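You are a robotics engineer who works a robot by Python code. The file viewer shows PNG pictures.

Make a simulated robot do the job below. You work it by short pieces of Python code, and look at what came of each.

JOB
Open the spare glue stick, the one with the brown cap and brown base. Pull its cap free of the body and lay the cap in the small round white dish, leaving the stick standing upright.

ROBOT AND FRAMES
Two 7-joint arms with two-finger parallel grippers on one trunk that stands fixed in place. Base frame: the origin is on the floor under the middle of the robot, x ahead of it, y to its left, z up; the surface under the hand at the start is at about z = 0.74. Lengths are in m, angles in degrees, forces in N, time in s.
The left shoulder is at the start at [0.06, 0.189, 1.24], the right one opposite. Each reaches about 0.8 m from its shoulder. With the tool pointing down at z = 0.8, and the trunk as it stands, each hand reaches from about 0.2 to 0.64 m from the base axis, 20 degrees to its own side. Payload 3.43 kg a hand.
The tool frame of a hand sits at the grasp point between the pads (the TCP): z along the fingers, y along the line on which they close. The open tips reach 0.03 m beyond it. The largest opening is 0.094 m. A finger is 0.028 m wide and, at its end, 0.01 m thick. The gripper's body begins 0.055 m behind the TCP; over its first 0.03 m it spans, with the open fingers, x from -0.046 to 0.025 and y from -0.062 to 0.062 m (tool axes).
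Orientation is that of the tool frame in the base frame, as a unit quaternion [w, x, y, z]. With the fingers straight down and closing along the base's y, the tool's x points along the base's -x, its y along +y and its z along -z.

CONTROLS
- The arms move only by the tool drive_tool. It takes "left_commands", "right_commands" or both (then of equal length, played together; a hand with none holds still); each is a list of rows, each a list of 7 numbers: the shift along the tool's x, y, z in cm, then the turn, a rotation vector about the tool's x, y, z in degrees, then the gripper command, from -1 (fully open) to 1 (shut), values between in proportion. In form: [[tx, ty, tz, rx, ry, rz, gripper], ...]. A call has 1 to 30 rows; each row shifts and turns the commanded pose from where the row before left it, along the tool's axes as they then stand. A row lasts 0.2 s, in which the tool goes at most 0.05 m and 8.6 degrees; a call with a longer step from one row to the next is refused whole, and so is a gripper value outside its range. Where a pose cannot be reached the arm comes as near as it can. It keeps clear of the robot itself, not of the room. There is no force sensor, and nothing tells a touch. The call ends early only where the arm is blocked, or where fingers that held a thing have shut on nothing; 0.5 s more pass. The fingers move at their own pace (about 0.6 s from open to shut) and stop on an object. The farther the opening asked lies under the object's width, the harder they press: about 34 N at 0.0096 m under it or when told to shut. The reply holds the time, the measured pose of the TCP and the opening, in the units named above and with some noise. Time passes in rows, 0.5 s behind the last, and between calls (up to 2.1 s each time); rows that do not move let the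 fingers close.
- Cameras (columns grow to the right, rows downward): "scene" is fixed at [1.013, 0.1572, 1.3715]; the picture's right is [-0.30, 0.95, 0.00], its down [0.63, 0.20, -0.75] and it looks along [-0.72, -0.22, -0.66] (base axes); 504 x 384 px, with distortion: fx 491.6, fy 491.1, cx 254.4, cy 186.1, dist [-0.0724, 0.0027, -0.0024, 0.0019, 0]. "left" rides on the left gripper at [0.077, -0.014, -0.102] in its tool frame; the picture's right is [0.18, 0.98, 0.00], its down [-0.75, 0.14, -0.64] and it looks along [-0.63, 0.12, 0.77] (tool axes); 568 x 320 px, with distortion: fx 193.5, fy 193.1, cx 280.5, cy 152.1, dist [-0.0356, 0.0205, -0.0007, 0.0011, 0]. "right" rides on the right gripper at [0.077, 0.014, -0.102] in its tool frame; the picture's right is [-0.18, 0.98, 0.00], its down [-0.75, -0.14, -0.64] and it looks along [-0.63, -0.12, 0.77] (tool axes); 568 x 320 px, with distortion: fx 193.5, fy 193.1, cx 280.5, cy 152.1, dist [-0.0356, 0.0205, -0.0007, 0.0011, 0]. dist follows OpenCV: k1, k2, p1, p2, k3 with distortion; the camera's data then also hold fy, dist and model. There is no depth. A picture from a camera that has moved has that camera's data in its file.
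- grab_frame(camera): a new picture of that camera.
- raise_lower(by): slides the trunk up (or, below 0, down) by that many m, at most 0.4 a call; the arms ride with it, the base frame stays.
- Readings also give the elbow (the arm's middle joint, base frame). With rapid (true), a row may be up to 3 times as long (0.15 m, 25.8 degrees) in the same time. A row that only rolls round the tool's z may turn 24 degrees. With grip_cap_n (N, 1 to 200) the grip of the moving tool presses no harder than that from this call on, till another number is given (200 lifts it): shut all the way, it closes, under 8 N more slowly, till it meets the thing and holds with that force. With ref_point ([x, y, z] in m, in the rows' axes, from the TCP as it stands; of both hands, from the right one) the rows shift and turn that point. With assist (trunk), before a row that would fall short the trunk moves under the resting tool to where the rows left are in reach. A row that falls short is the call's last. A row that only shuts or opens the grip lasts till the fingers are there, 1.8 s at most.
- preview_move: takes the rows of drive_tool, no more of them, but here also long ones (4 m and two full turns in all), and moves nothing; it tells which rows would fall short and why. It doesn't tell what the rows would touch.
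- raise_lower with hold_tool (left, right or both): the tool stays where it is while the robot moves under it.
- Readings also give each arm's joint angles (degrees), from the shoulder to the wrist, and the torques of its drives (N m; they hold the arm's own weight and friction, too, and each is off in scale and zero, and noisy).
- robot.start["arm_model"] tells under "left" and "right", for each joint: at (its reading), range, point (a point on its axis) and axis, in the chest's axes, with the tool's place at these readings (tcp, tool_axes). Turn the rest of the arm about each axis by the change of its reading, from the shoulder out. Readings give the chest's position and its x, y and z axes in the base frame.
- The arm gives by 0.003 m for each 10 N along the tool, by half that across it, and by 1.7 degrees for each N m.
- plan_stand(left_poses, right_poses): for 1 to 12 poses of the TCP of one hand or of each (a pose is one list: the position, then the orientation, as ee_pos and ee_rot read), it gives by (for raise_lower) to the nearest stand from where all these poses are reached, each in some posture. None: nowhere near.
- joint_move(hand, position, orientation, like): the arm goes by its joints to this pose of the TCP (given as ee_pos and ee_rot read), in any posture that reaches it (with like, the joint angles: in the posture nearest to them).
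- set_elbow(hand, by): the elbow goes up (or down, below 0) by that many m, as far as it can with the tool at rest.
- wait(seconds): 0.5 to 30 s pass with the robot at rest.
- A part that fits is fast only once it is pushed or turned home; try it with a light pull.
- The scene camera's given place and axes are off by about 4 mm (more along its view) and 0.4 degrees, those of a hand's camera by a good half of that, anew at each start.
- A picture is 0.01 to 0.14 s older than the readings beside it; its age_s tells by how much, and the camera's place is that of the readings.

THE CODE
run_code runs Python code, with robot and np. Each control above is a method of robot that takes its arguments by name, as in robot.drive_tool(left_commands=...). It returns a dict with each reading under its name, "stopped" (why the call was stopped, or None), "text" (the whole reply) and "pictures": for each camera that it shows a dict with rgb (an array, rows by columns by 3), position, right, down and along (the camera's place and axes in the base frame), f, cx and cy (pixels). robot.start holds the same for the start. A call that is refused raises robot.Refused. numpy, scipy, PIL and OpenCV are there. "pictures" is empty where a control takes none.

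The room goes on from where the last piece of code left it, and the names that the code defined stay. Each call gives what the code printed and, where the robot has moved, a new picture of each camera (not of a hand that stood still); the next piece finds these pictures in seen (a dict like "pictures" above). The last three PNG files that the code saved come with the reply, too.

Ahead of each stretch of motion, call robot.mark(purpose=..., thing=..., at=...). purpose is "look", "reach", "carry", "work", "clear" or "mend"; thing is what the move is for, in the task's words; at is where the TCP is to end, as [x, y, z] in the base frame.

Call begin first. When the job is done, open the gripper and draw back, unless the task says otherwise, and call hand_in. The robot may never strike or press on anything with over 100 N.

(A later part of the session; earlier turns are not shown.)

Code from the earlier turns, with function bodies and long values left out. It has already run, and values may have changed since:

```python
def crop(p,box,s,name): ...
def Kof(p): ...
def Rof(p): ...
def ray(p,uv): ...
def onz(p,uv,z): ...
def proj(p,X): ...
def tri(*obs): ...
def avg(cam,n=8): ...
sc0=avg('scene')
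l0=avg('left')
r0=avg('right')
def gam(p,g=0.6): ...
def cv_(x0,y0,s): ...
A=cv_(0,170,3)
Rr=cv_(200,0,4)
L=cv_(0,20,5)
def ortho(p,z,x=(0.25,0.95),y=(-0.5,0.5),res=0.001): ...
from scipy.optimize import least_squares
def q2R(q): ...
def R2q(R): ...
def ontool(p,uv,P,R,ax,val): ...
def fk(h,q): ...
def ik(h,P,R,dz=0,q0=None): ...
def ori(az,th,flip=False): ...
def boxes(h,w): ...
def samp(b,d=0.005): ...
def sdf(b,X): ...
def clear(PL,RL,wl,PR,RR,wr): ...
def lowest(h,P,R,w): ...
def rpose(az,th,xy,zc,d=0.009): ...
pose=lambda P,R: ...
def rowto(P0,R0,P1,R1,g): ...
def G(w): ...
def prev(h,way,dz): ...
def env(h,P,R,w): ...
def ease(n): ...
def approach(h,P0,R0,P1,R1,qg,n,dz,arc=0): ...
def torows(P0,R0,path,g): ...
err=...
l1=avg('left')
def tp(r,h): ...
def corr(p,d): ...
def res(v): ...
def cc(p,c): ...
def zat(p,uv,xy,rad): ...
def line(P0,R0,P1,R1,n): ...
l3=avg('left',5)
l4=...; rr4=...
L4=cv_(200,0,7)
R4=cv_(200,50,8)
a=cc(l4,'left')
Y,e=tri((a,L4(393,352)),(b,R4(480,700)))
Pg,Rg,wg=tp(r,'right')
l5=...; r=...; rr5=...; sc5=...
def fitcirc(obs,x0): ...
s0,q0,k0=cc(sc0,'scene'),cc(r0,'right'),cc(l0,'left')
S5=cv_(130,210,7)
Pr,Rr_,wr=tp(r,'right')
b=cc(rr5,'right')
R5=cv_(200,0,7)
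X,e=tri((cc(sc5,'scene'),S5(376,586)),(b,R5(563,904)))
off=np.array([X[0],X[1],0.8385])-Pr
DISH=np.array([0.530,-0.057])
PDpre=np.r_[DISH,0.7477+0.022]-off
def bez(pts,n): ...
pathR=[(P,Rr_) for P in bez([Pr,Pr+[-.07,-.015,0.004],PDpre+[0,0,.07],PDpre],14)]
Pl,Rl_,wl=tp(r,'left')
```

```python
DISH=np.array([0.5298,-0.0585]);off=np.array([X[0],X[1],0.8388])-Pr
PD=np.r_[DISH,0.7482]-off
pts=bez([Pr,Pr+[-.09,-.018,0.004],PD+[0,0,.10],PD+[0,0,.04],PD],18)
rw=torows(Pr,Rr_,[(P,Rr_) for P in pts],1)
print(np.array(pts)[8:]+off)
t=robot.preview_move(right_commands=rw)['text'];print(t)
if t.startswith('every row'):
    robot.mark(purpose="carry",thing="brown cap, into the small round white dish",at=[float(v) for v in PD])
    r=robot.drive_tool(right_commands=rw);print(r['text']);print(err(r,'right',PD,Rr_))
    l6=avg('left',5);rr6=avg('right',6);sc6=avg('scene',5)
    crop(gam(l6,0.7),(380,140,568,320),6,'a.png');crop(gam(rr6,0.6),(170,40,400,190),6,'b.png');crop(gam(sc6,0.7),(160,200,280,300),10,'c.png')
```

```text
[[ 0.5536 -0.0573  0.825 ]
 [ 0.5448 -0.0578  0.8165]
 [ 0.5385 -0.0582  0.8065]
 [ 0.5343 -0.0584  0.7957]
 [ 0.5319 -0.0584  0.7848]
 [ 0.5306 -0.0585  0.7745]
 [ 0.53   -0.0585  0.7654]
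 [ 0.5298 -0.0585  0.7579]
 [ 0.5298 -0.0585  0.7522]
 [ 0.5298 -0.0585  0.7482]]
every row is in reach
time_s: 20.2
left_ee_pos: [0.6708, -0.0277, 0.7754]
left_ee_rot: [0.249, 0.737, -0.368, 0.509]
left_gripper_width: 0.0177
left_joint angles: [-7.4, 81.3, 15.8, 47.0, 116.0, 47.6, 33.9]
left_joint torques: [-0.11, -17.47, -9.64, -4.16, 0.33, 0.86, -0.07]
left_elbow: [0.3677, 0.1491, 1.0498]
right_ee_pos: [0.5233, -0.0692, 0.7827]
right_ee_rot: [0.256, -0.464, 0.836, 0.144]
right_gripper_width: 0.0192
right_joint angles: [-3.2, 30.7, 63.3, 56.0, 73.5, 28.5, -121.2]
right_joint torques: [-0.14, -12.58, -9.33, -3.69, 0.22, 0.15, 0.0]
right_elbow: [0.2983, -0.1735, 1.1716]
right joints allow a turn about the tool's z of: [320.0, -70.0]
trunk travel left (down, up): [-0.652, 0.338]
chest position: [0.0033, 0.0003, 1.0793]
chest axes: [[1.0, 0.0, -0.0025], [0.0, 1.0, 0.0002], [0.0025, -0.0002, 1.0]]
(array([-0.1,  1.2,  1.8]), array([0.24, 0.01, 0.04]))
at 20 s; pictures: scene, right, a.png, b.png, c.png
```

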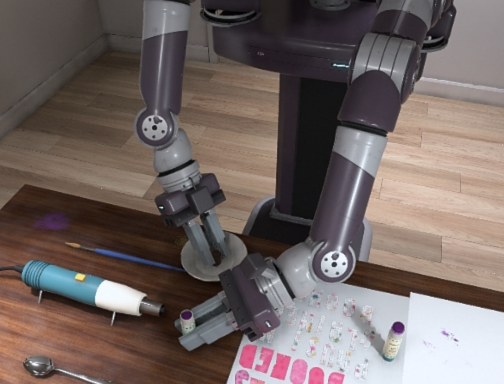

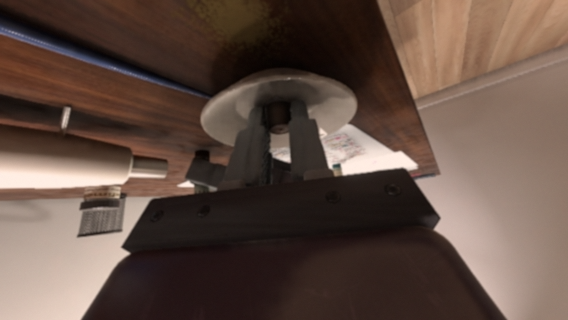

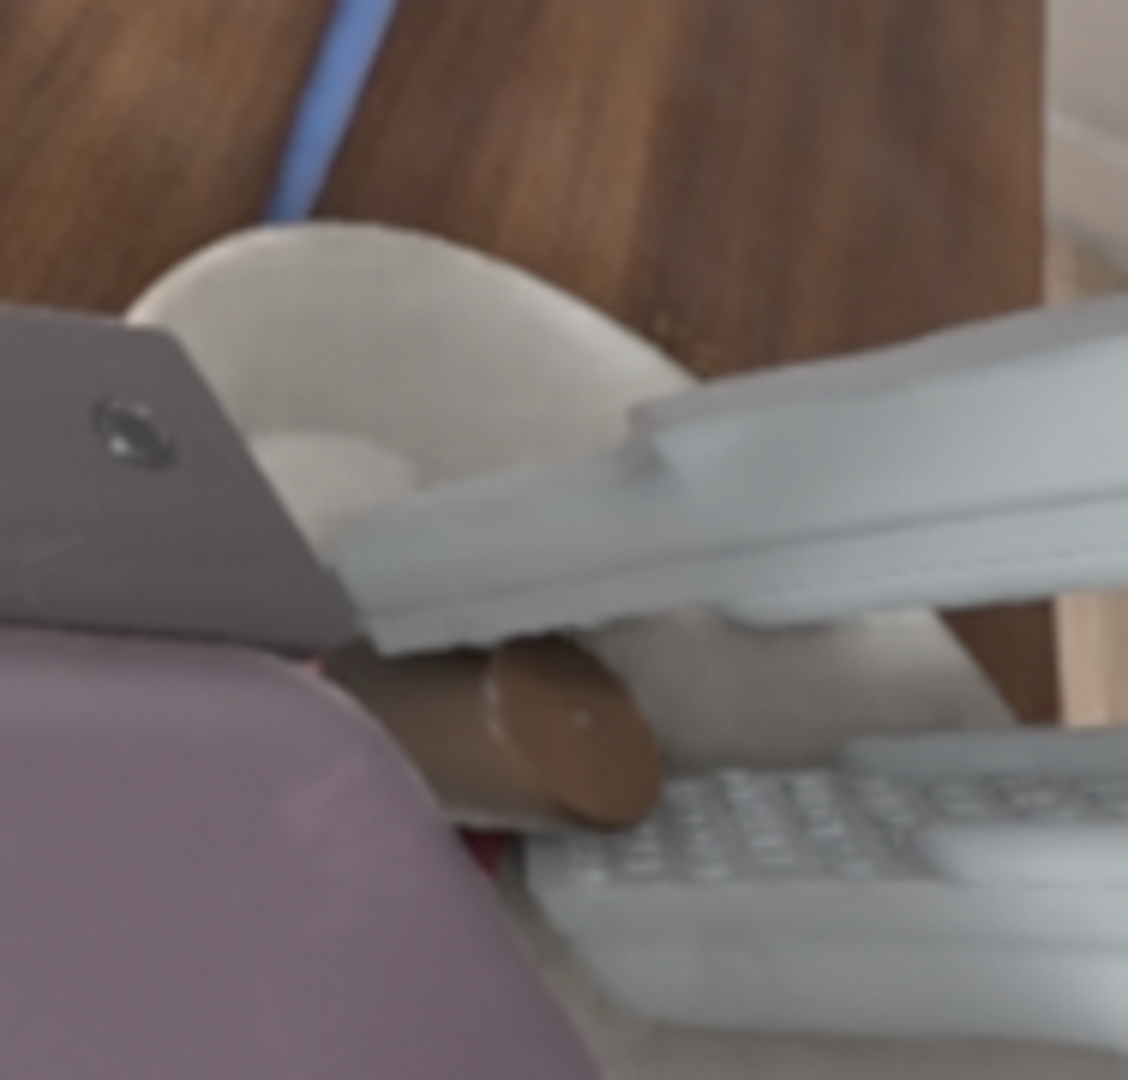

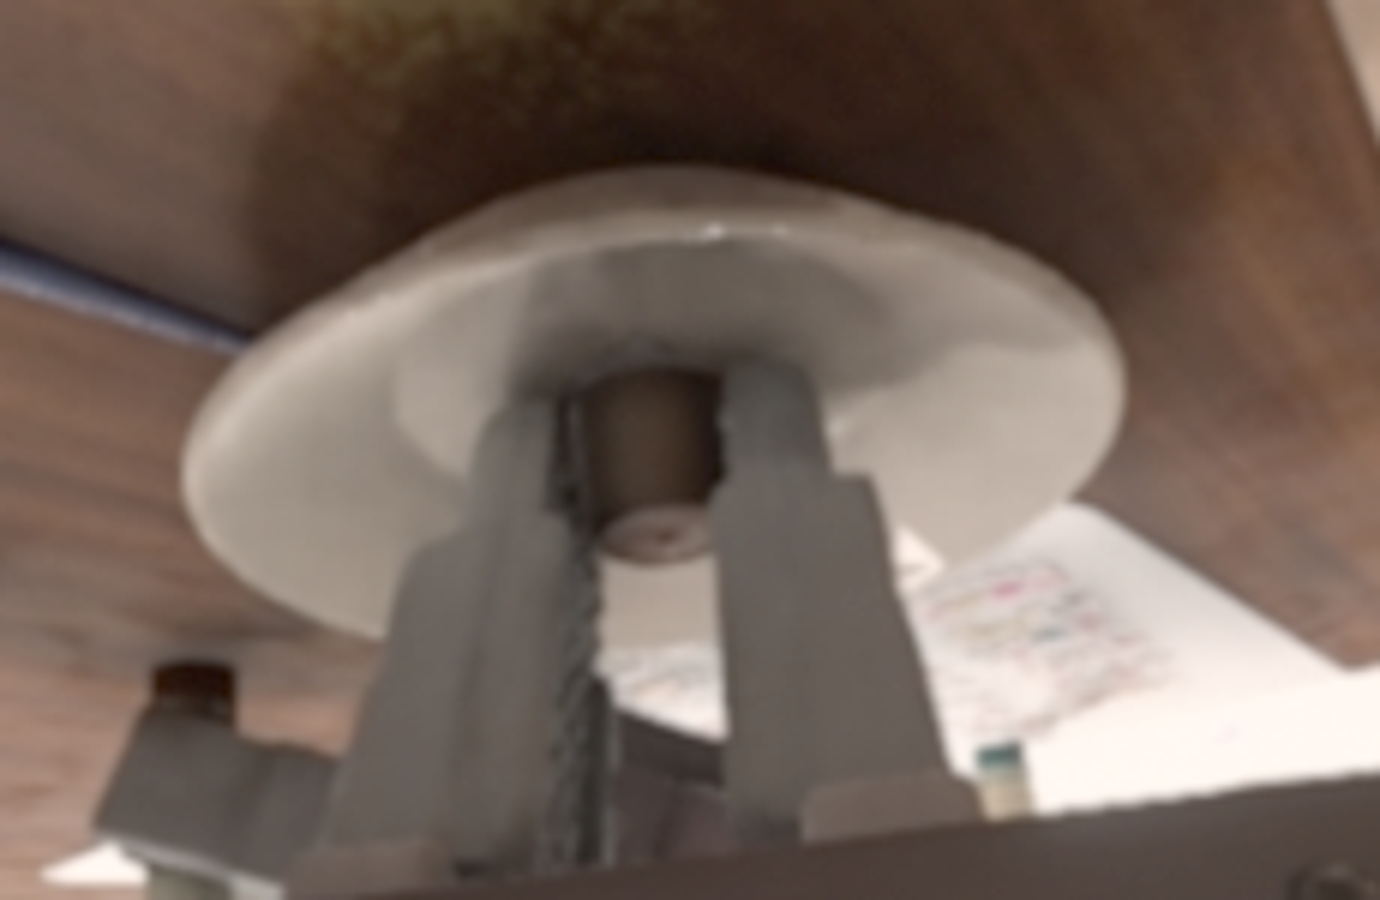

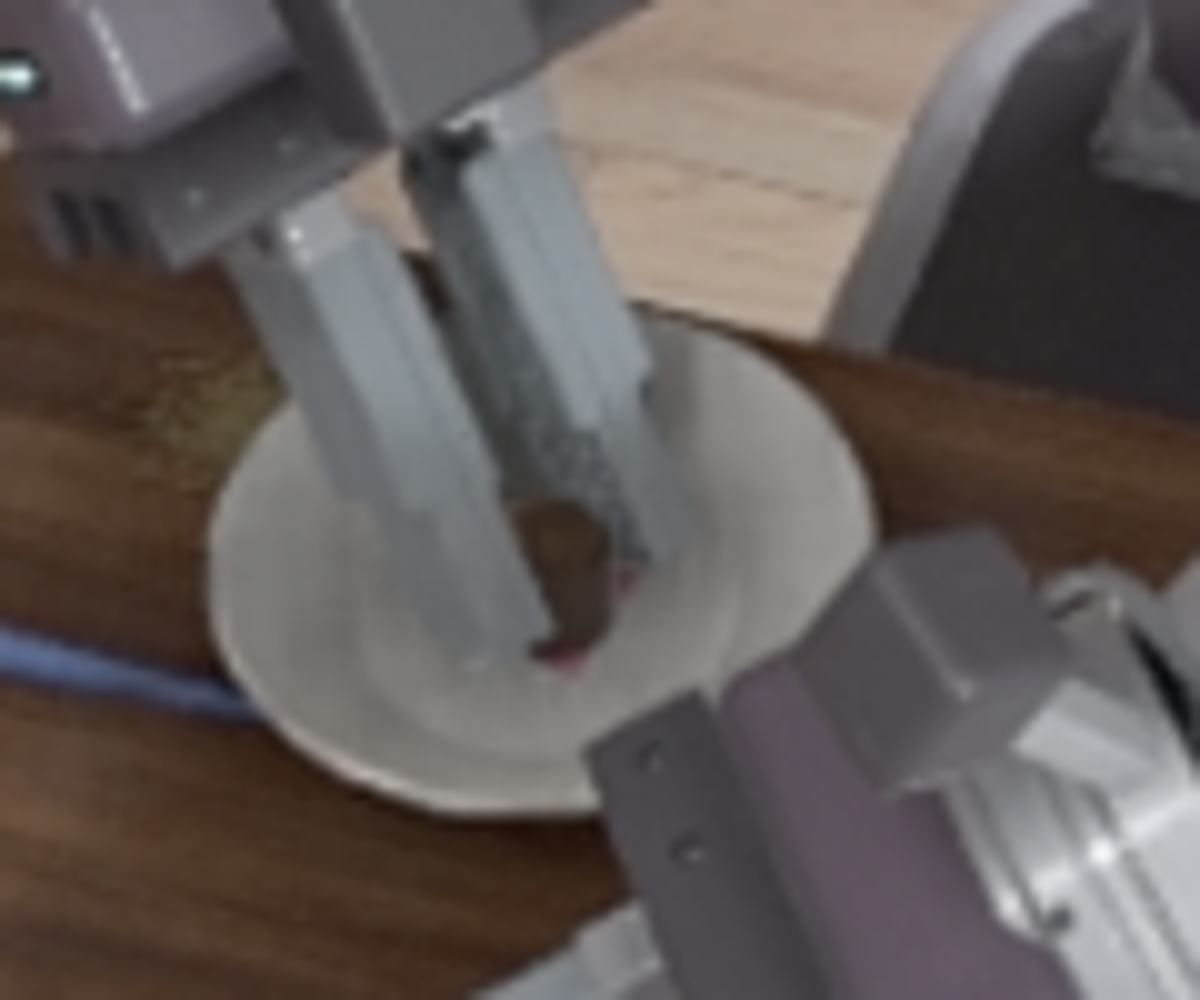

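```python
R6=cv_(170,40,6);L6=cv_(380,140,6);S6=cv_(160,200,10)
a,b,c=cc(l6,'left'),cc(rr6,'right'),cc(sc6,'scene')
X,e=tri((a,L6(581,718)),(b,R6(662,533)),(c,S6(560,540)));print('cap top',X,e,'rim',zat(b,R6(650,368),X[:2],.0102))
print('floor',fitcirc([(s0,A(*q)) for q in [(590,275),(702,270),(645,231),(645,316)]]+[(q0,Rr(*q)) for q in [(527,315),(597,246),(646,297),(570,364)]]+[(k0,L(*q)) for q in [(802,315),(855,263),(958,360)]]+[(b,R6(*q)) for q in[(393,400),(420,455),(460,480)]]+[(a,L6(*q)) for q in[(320,428),(415,470)]],[.53,-.058,.747,.03]))
print('white scrap corner',tri((s0,A(625,257)),(b,R6(640,337)),(k0,L(848,318))))
rr6=avg('right',16)
im=rr6['rgb'][75:140,245:315].astype(float);im=np.clip((im-10)/90,0,1)**0.8*255
crop(im.astype(np.uint8),(0,0,70,65),14,'a.png')
```

```text
cap top [ 0.5297 -0.0571  0.7681] [0.0021, 0.0018, 0.0011] rim [ 0.5241 -0.0656  0.7505]
floor (array([ 0.53  , -0.0593,  0.7495,  0.0307]), array([-0.6,  0.9, -0.3,  0.1,  0.6,  0.4, -0.7, -0.7, -0.3,  0.8, -1.2,  0.8,  1.2,  1.1, -0.8, -1.2]))
white scrap corner (array([ 0.5219, -0.072 ,  0.7495]), [0.002, 0.0016, 0.0007])
at 20 s; pictures: a.png
```

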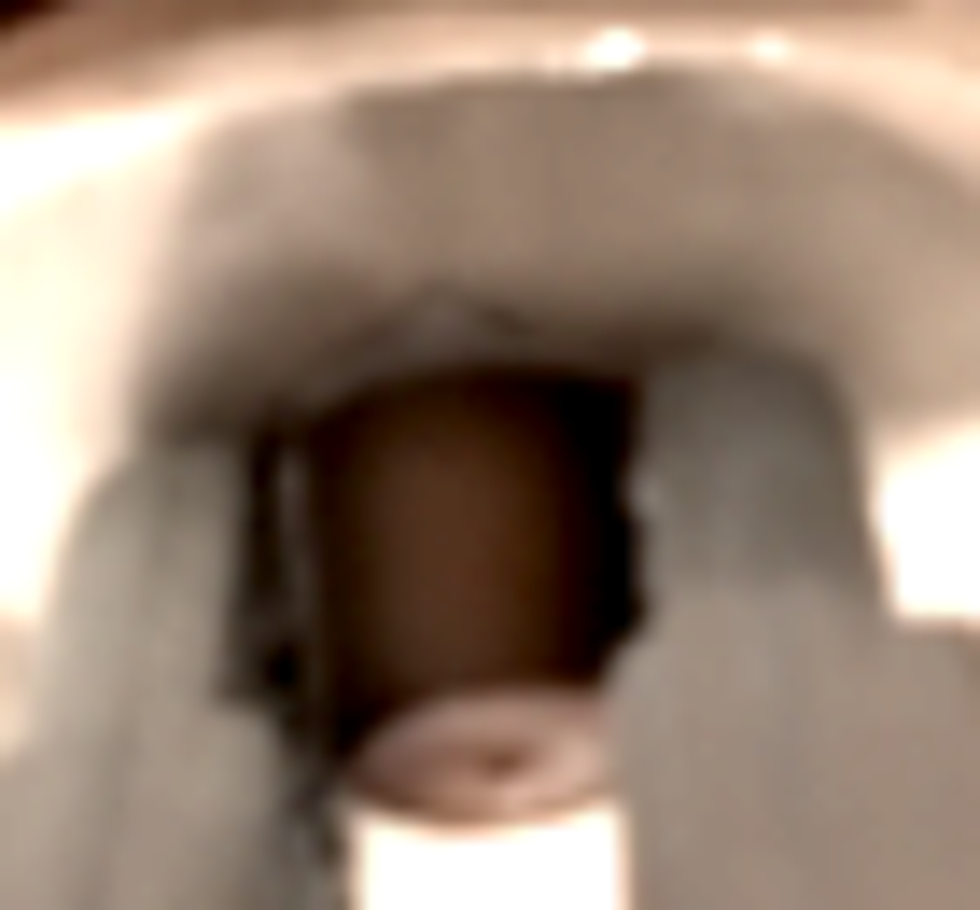

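```python
Pl,Rl_,wl=tp(r,'left');Pr,Rr_,wr=tp(r,'right')
PLe=Pl-0.055*Rl_[:,2]+[-0.02,0,0.075];PRe=Pr+[-0.015,-0.05,0.11]
pl_=[(P,Rl_) for P in bez([Pl,Pl-0.045*Rl_[:,2]+[0,0,.005],PLe],12)]
pr_=[(P,Rr_) for P in bez([Pr,Pr-0.015*Rr_[:,2]+[0,0,.045],PRe],12)]
for u,v in zip(pl_[1::2],pr_[1::2]): print(u[0],clear(*u,.048,*v,.032)[0],env('left',*u,.048))
rl=torows(Pl,Rl_,pl_,G(.048));rr=torows(Pr,Rr_,pr_,G(.032))
t=robot.preview_move(left_commands=rl,right_commands=rr)['text'];print(t)
if t.startswith('every row'):
    robot.mark(purpose="clear",thing="brown cap in the dish and the opened glue stick",at=[float(v) for v in PRe])
    r=robot.drive_tool(left_commands=[[0,0,0,0,0,0,G(.048)]],right_commands=[[0,0,0,0,0,0,G(.032)]])
    print(r['left_gripper_width'],r['right_gripper_width'],r['left_ee_pos'],r['right_ee_pos'])
    if r['left_gripper_width']>.04 and r['right_gripper_width']>.028:
        r=robot.drive_tool(left_commands=rl,right_commands=rr);print(r['text'])
    l7=avg('left',5);rr7=avg('right',5);sc7=avg('scene',6)
    crop(gam(sc7,0.75),(0,170,504,384),3,'a.png');crop(gam(l7,0.7),(180,40,568,300),4,'b.png')
```

```text
[ 0.6656 -0.0212  0.7802] (0.0516, 'rail', 'tip') [(0.004, 'rail', 'dish'), (0.004, 'tip', 'stick')]
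[ 0.6565 -0.0111  0.7913] (0.0596, 'rail', 'tip') [(0.008, 'tip', 'stick'), (0.012, 'tip', 'stick')]
[ 0.6452 -0.0008  0.8096] (0.0712, 'rail', 'tip') [(0.019, 'tip', 'stick'), (0.019, 'tip', 'stick')]
[0.6339 0.0069 0.8331] (0.0809, 'fing', 'tip') [(0.029, 'tip', 'stick'), (0.033, 'tip', 'stick')]
[0.6248 0.0113 0.8556] (0.0916, 'fing', 'tip') [(0.041, 'tip', 'stick'), (0.048, 'tip', 'stick')]
[0.6196 0.0131 0.8701] (0.0984, 'tip', 'tip') [(0.049, 'tip', 'stick'), (0.057, 'tip', 'stick')]
every row is in reach
0.0482 0.032 [0.6707, -0.0272, 0.7751] [0.5247, -0.0688, 0.7805]
time_s: 23.5
left_ee_pos: [0.62, 0.0129, 0.8693]
left_ee_rot: [0.251, 0.737, -0.368, 0.508]
left_gripper_width: 0.0482
left_joint angles: [-2.9, 52.3, 28.2, 72.0, 117.4, 53.4, 25.6]
left_joint torques: [0.13, -15.71, -9.12, -3.77, 0.26, 0.94, -0.06]
left_elbow: [0.3455, 0.1735, 1.1703]
right_ee_pos: [0.5087, -0.1192, 0.8923]
right_ee_rot: [0.256, -0.464, 0.836, 0.142]
right_gripper_width: 0.032
right_joint angles: [4.1, 12.4, 57.4, 72.7, 59.1, 35.2, -111.2]
right_joint torques: [-0.39, -10.44, -10.8, -4.37, 0.29, 0.26, 0.07]
right_elbow: [0.2551, -0.2017, 1.2556]
left joints allow a turn about the tool's z of: [230.0, -150.0]
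right joints allow a turn about the tool's z of: [300.0, -80.0]
trunk travel left (down, up): [-0.652, 0.338]
chest position: [0.002, 0.0003, 1.0789]
chest axes: [[1.0, 0.0, -0.0021], [0.0, 1.0, 0.0002], [0.0021, -0.0002, 1.0]]
at 24 s; pictures: scene, right, left, a.png, b.png
```

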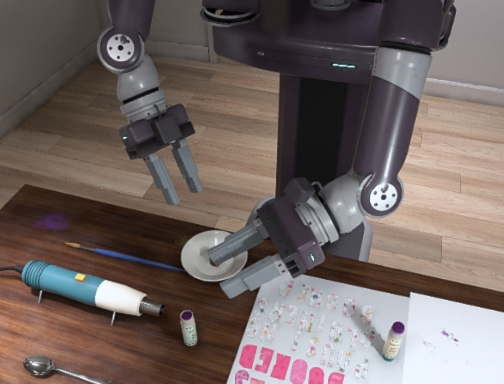

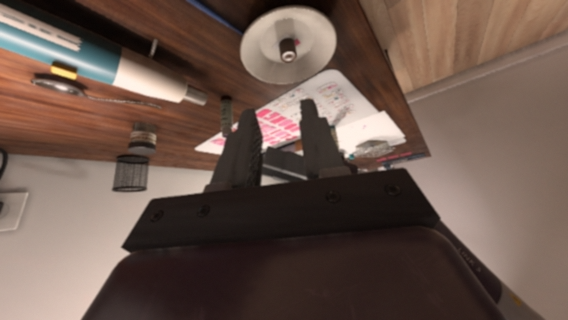

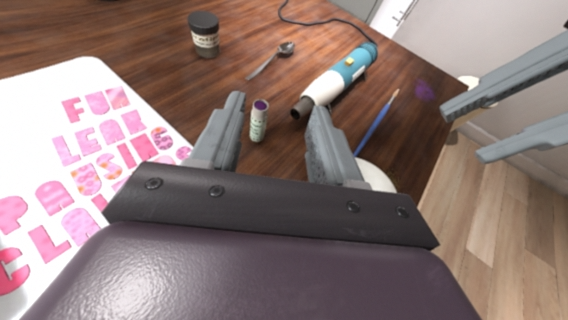

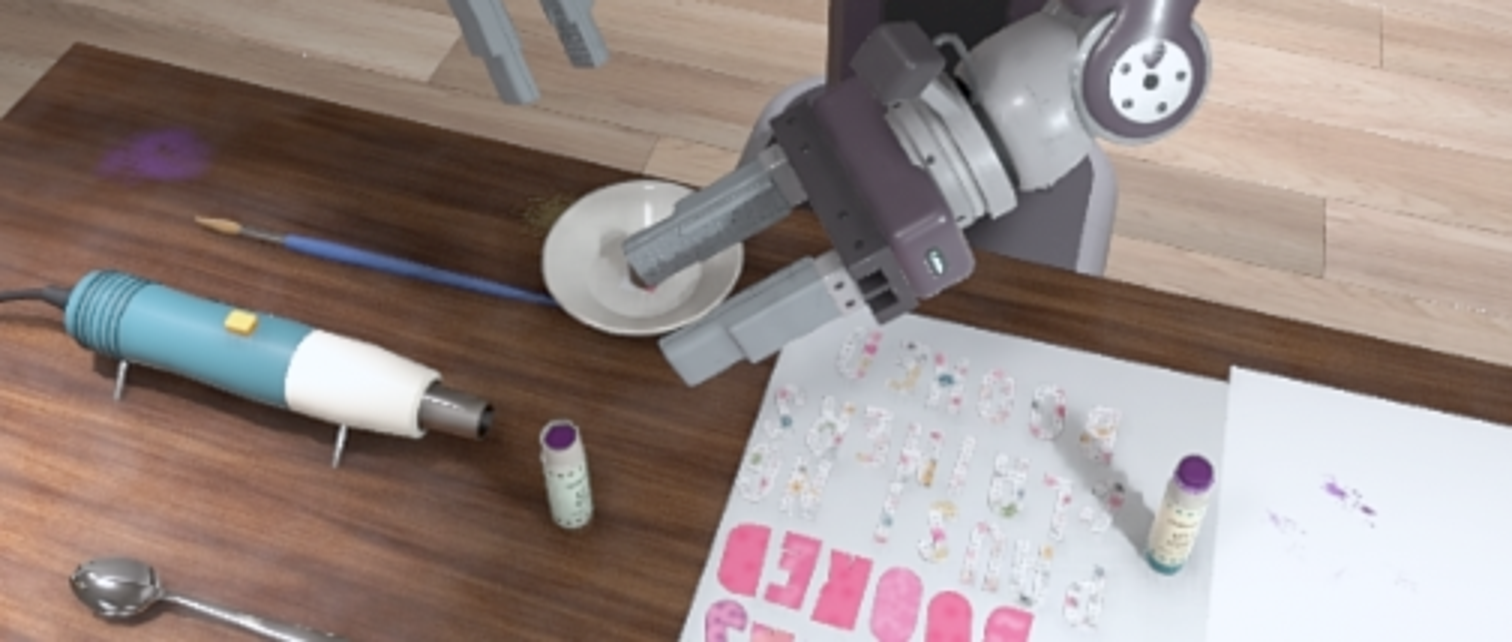

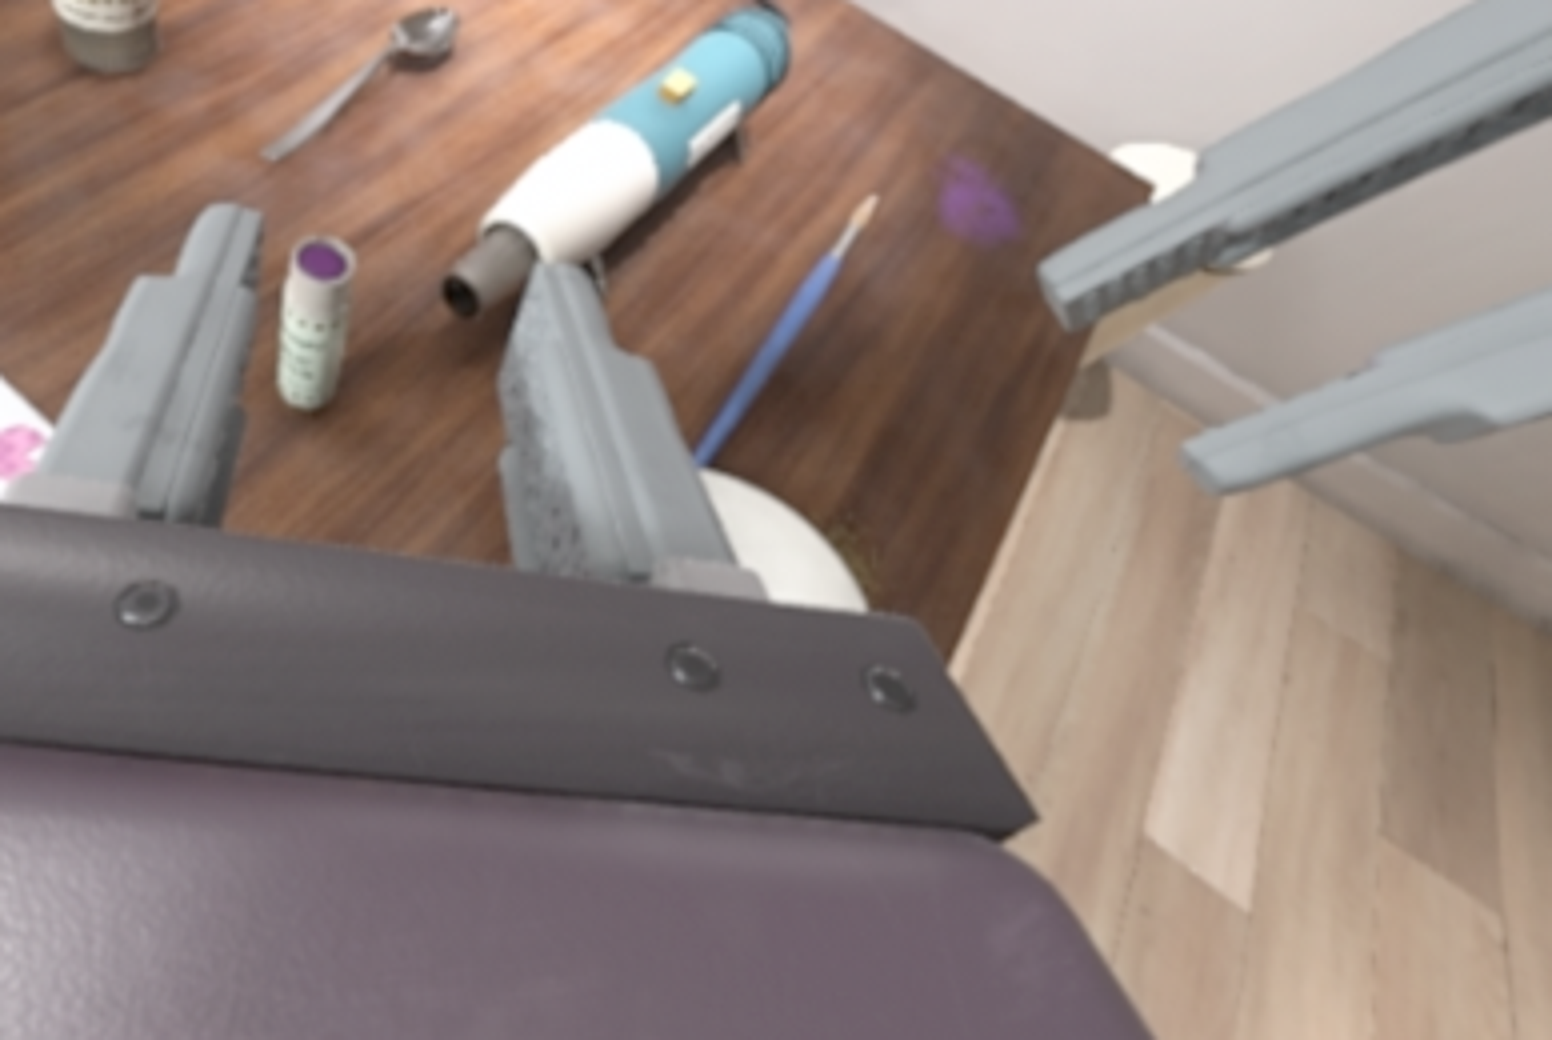

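Request:
hand_in()

```text
Handed in.
```

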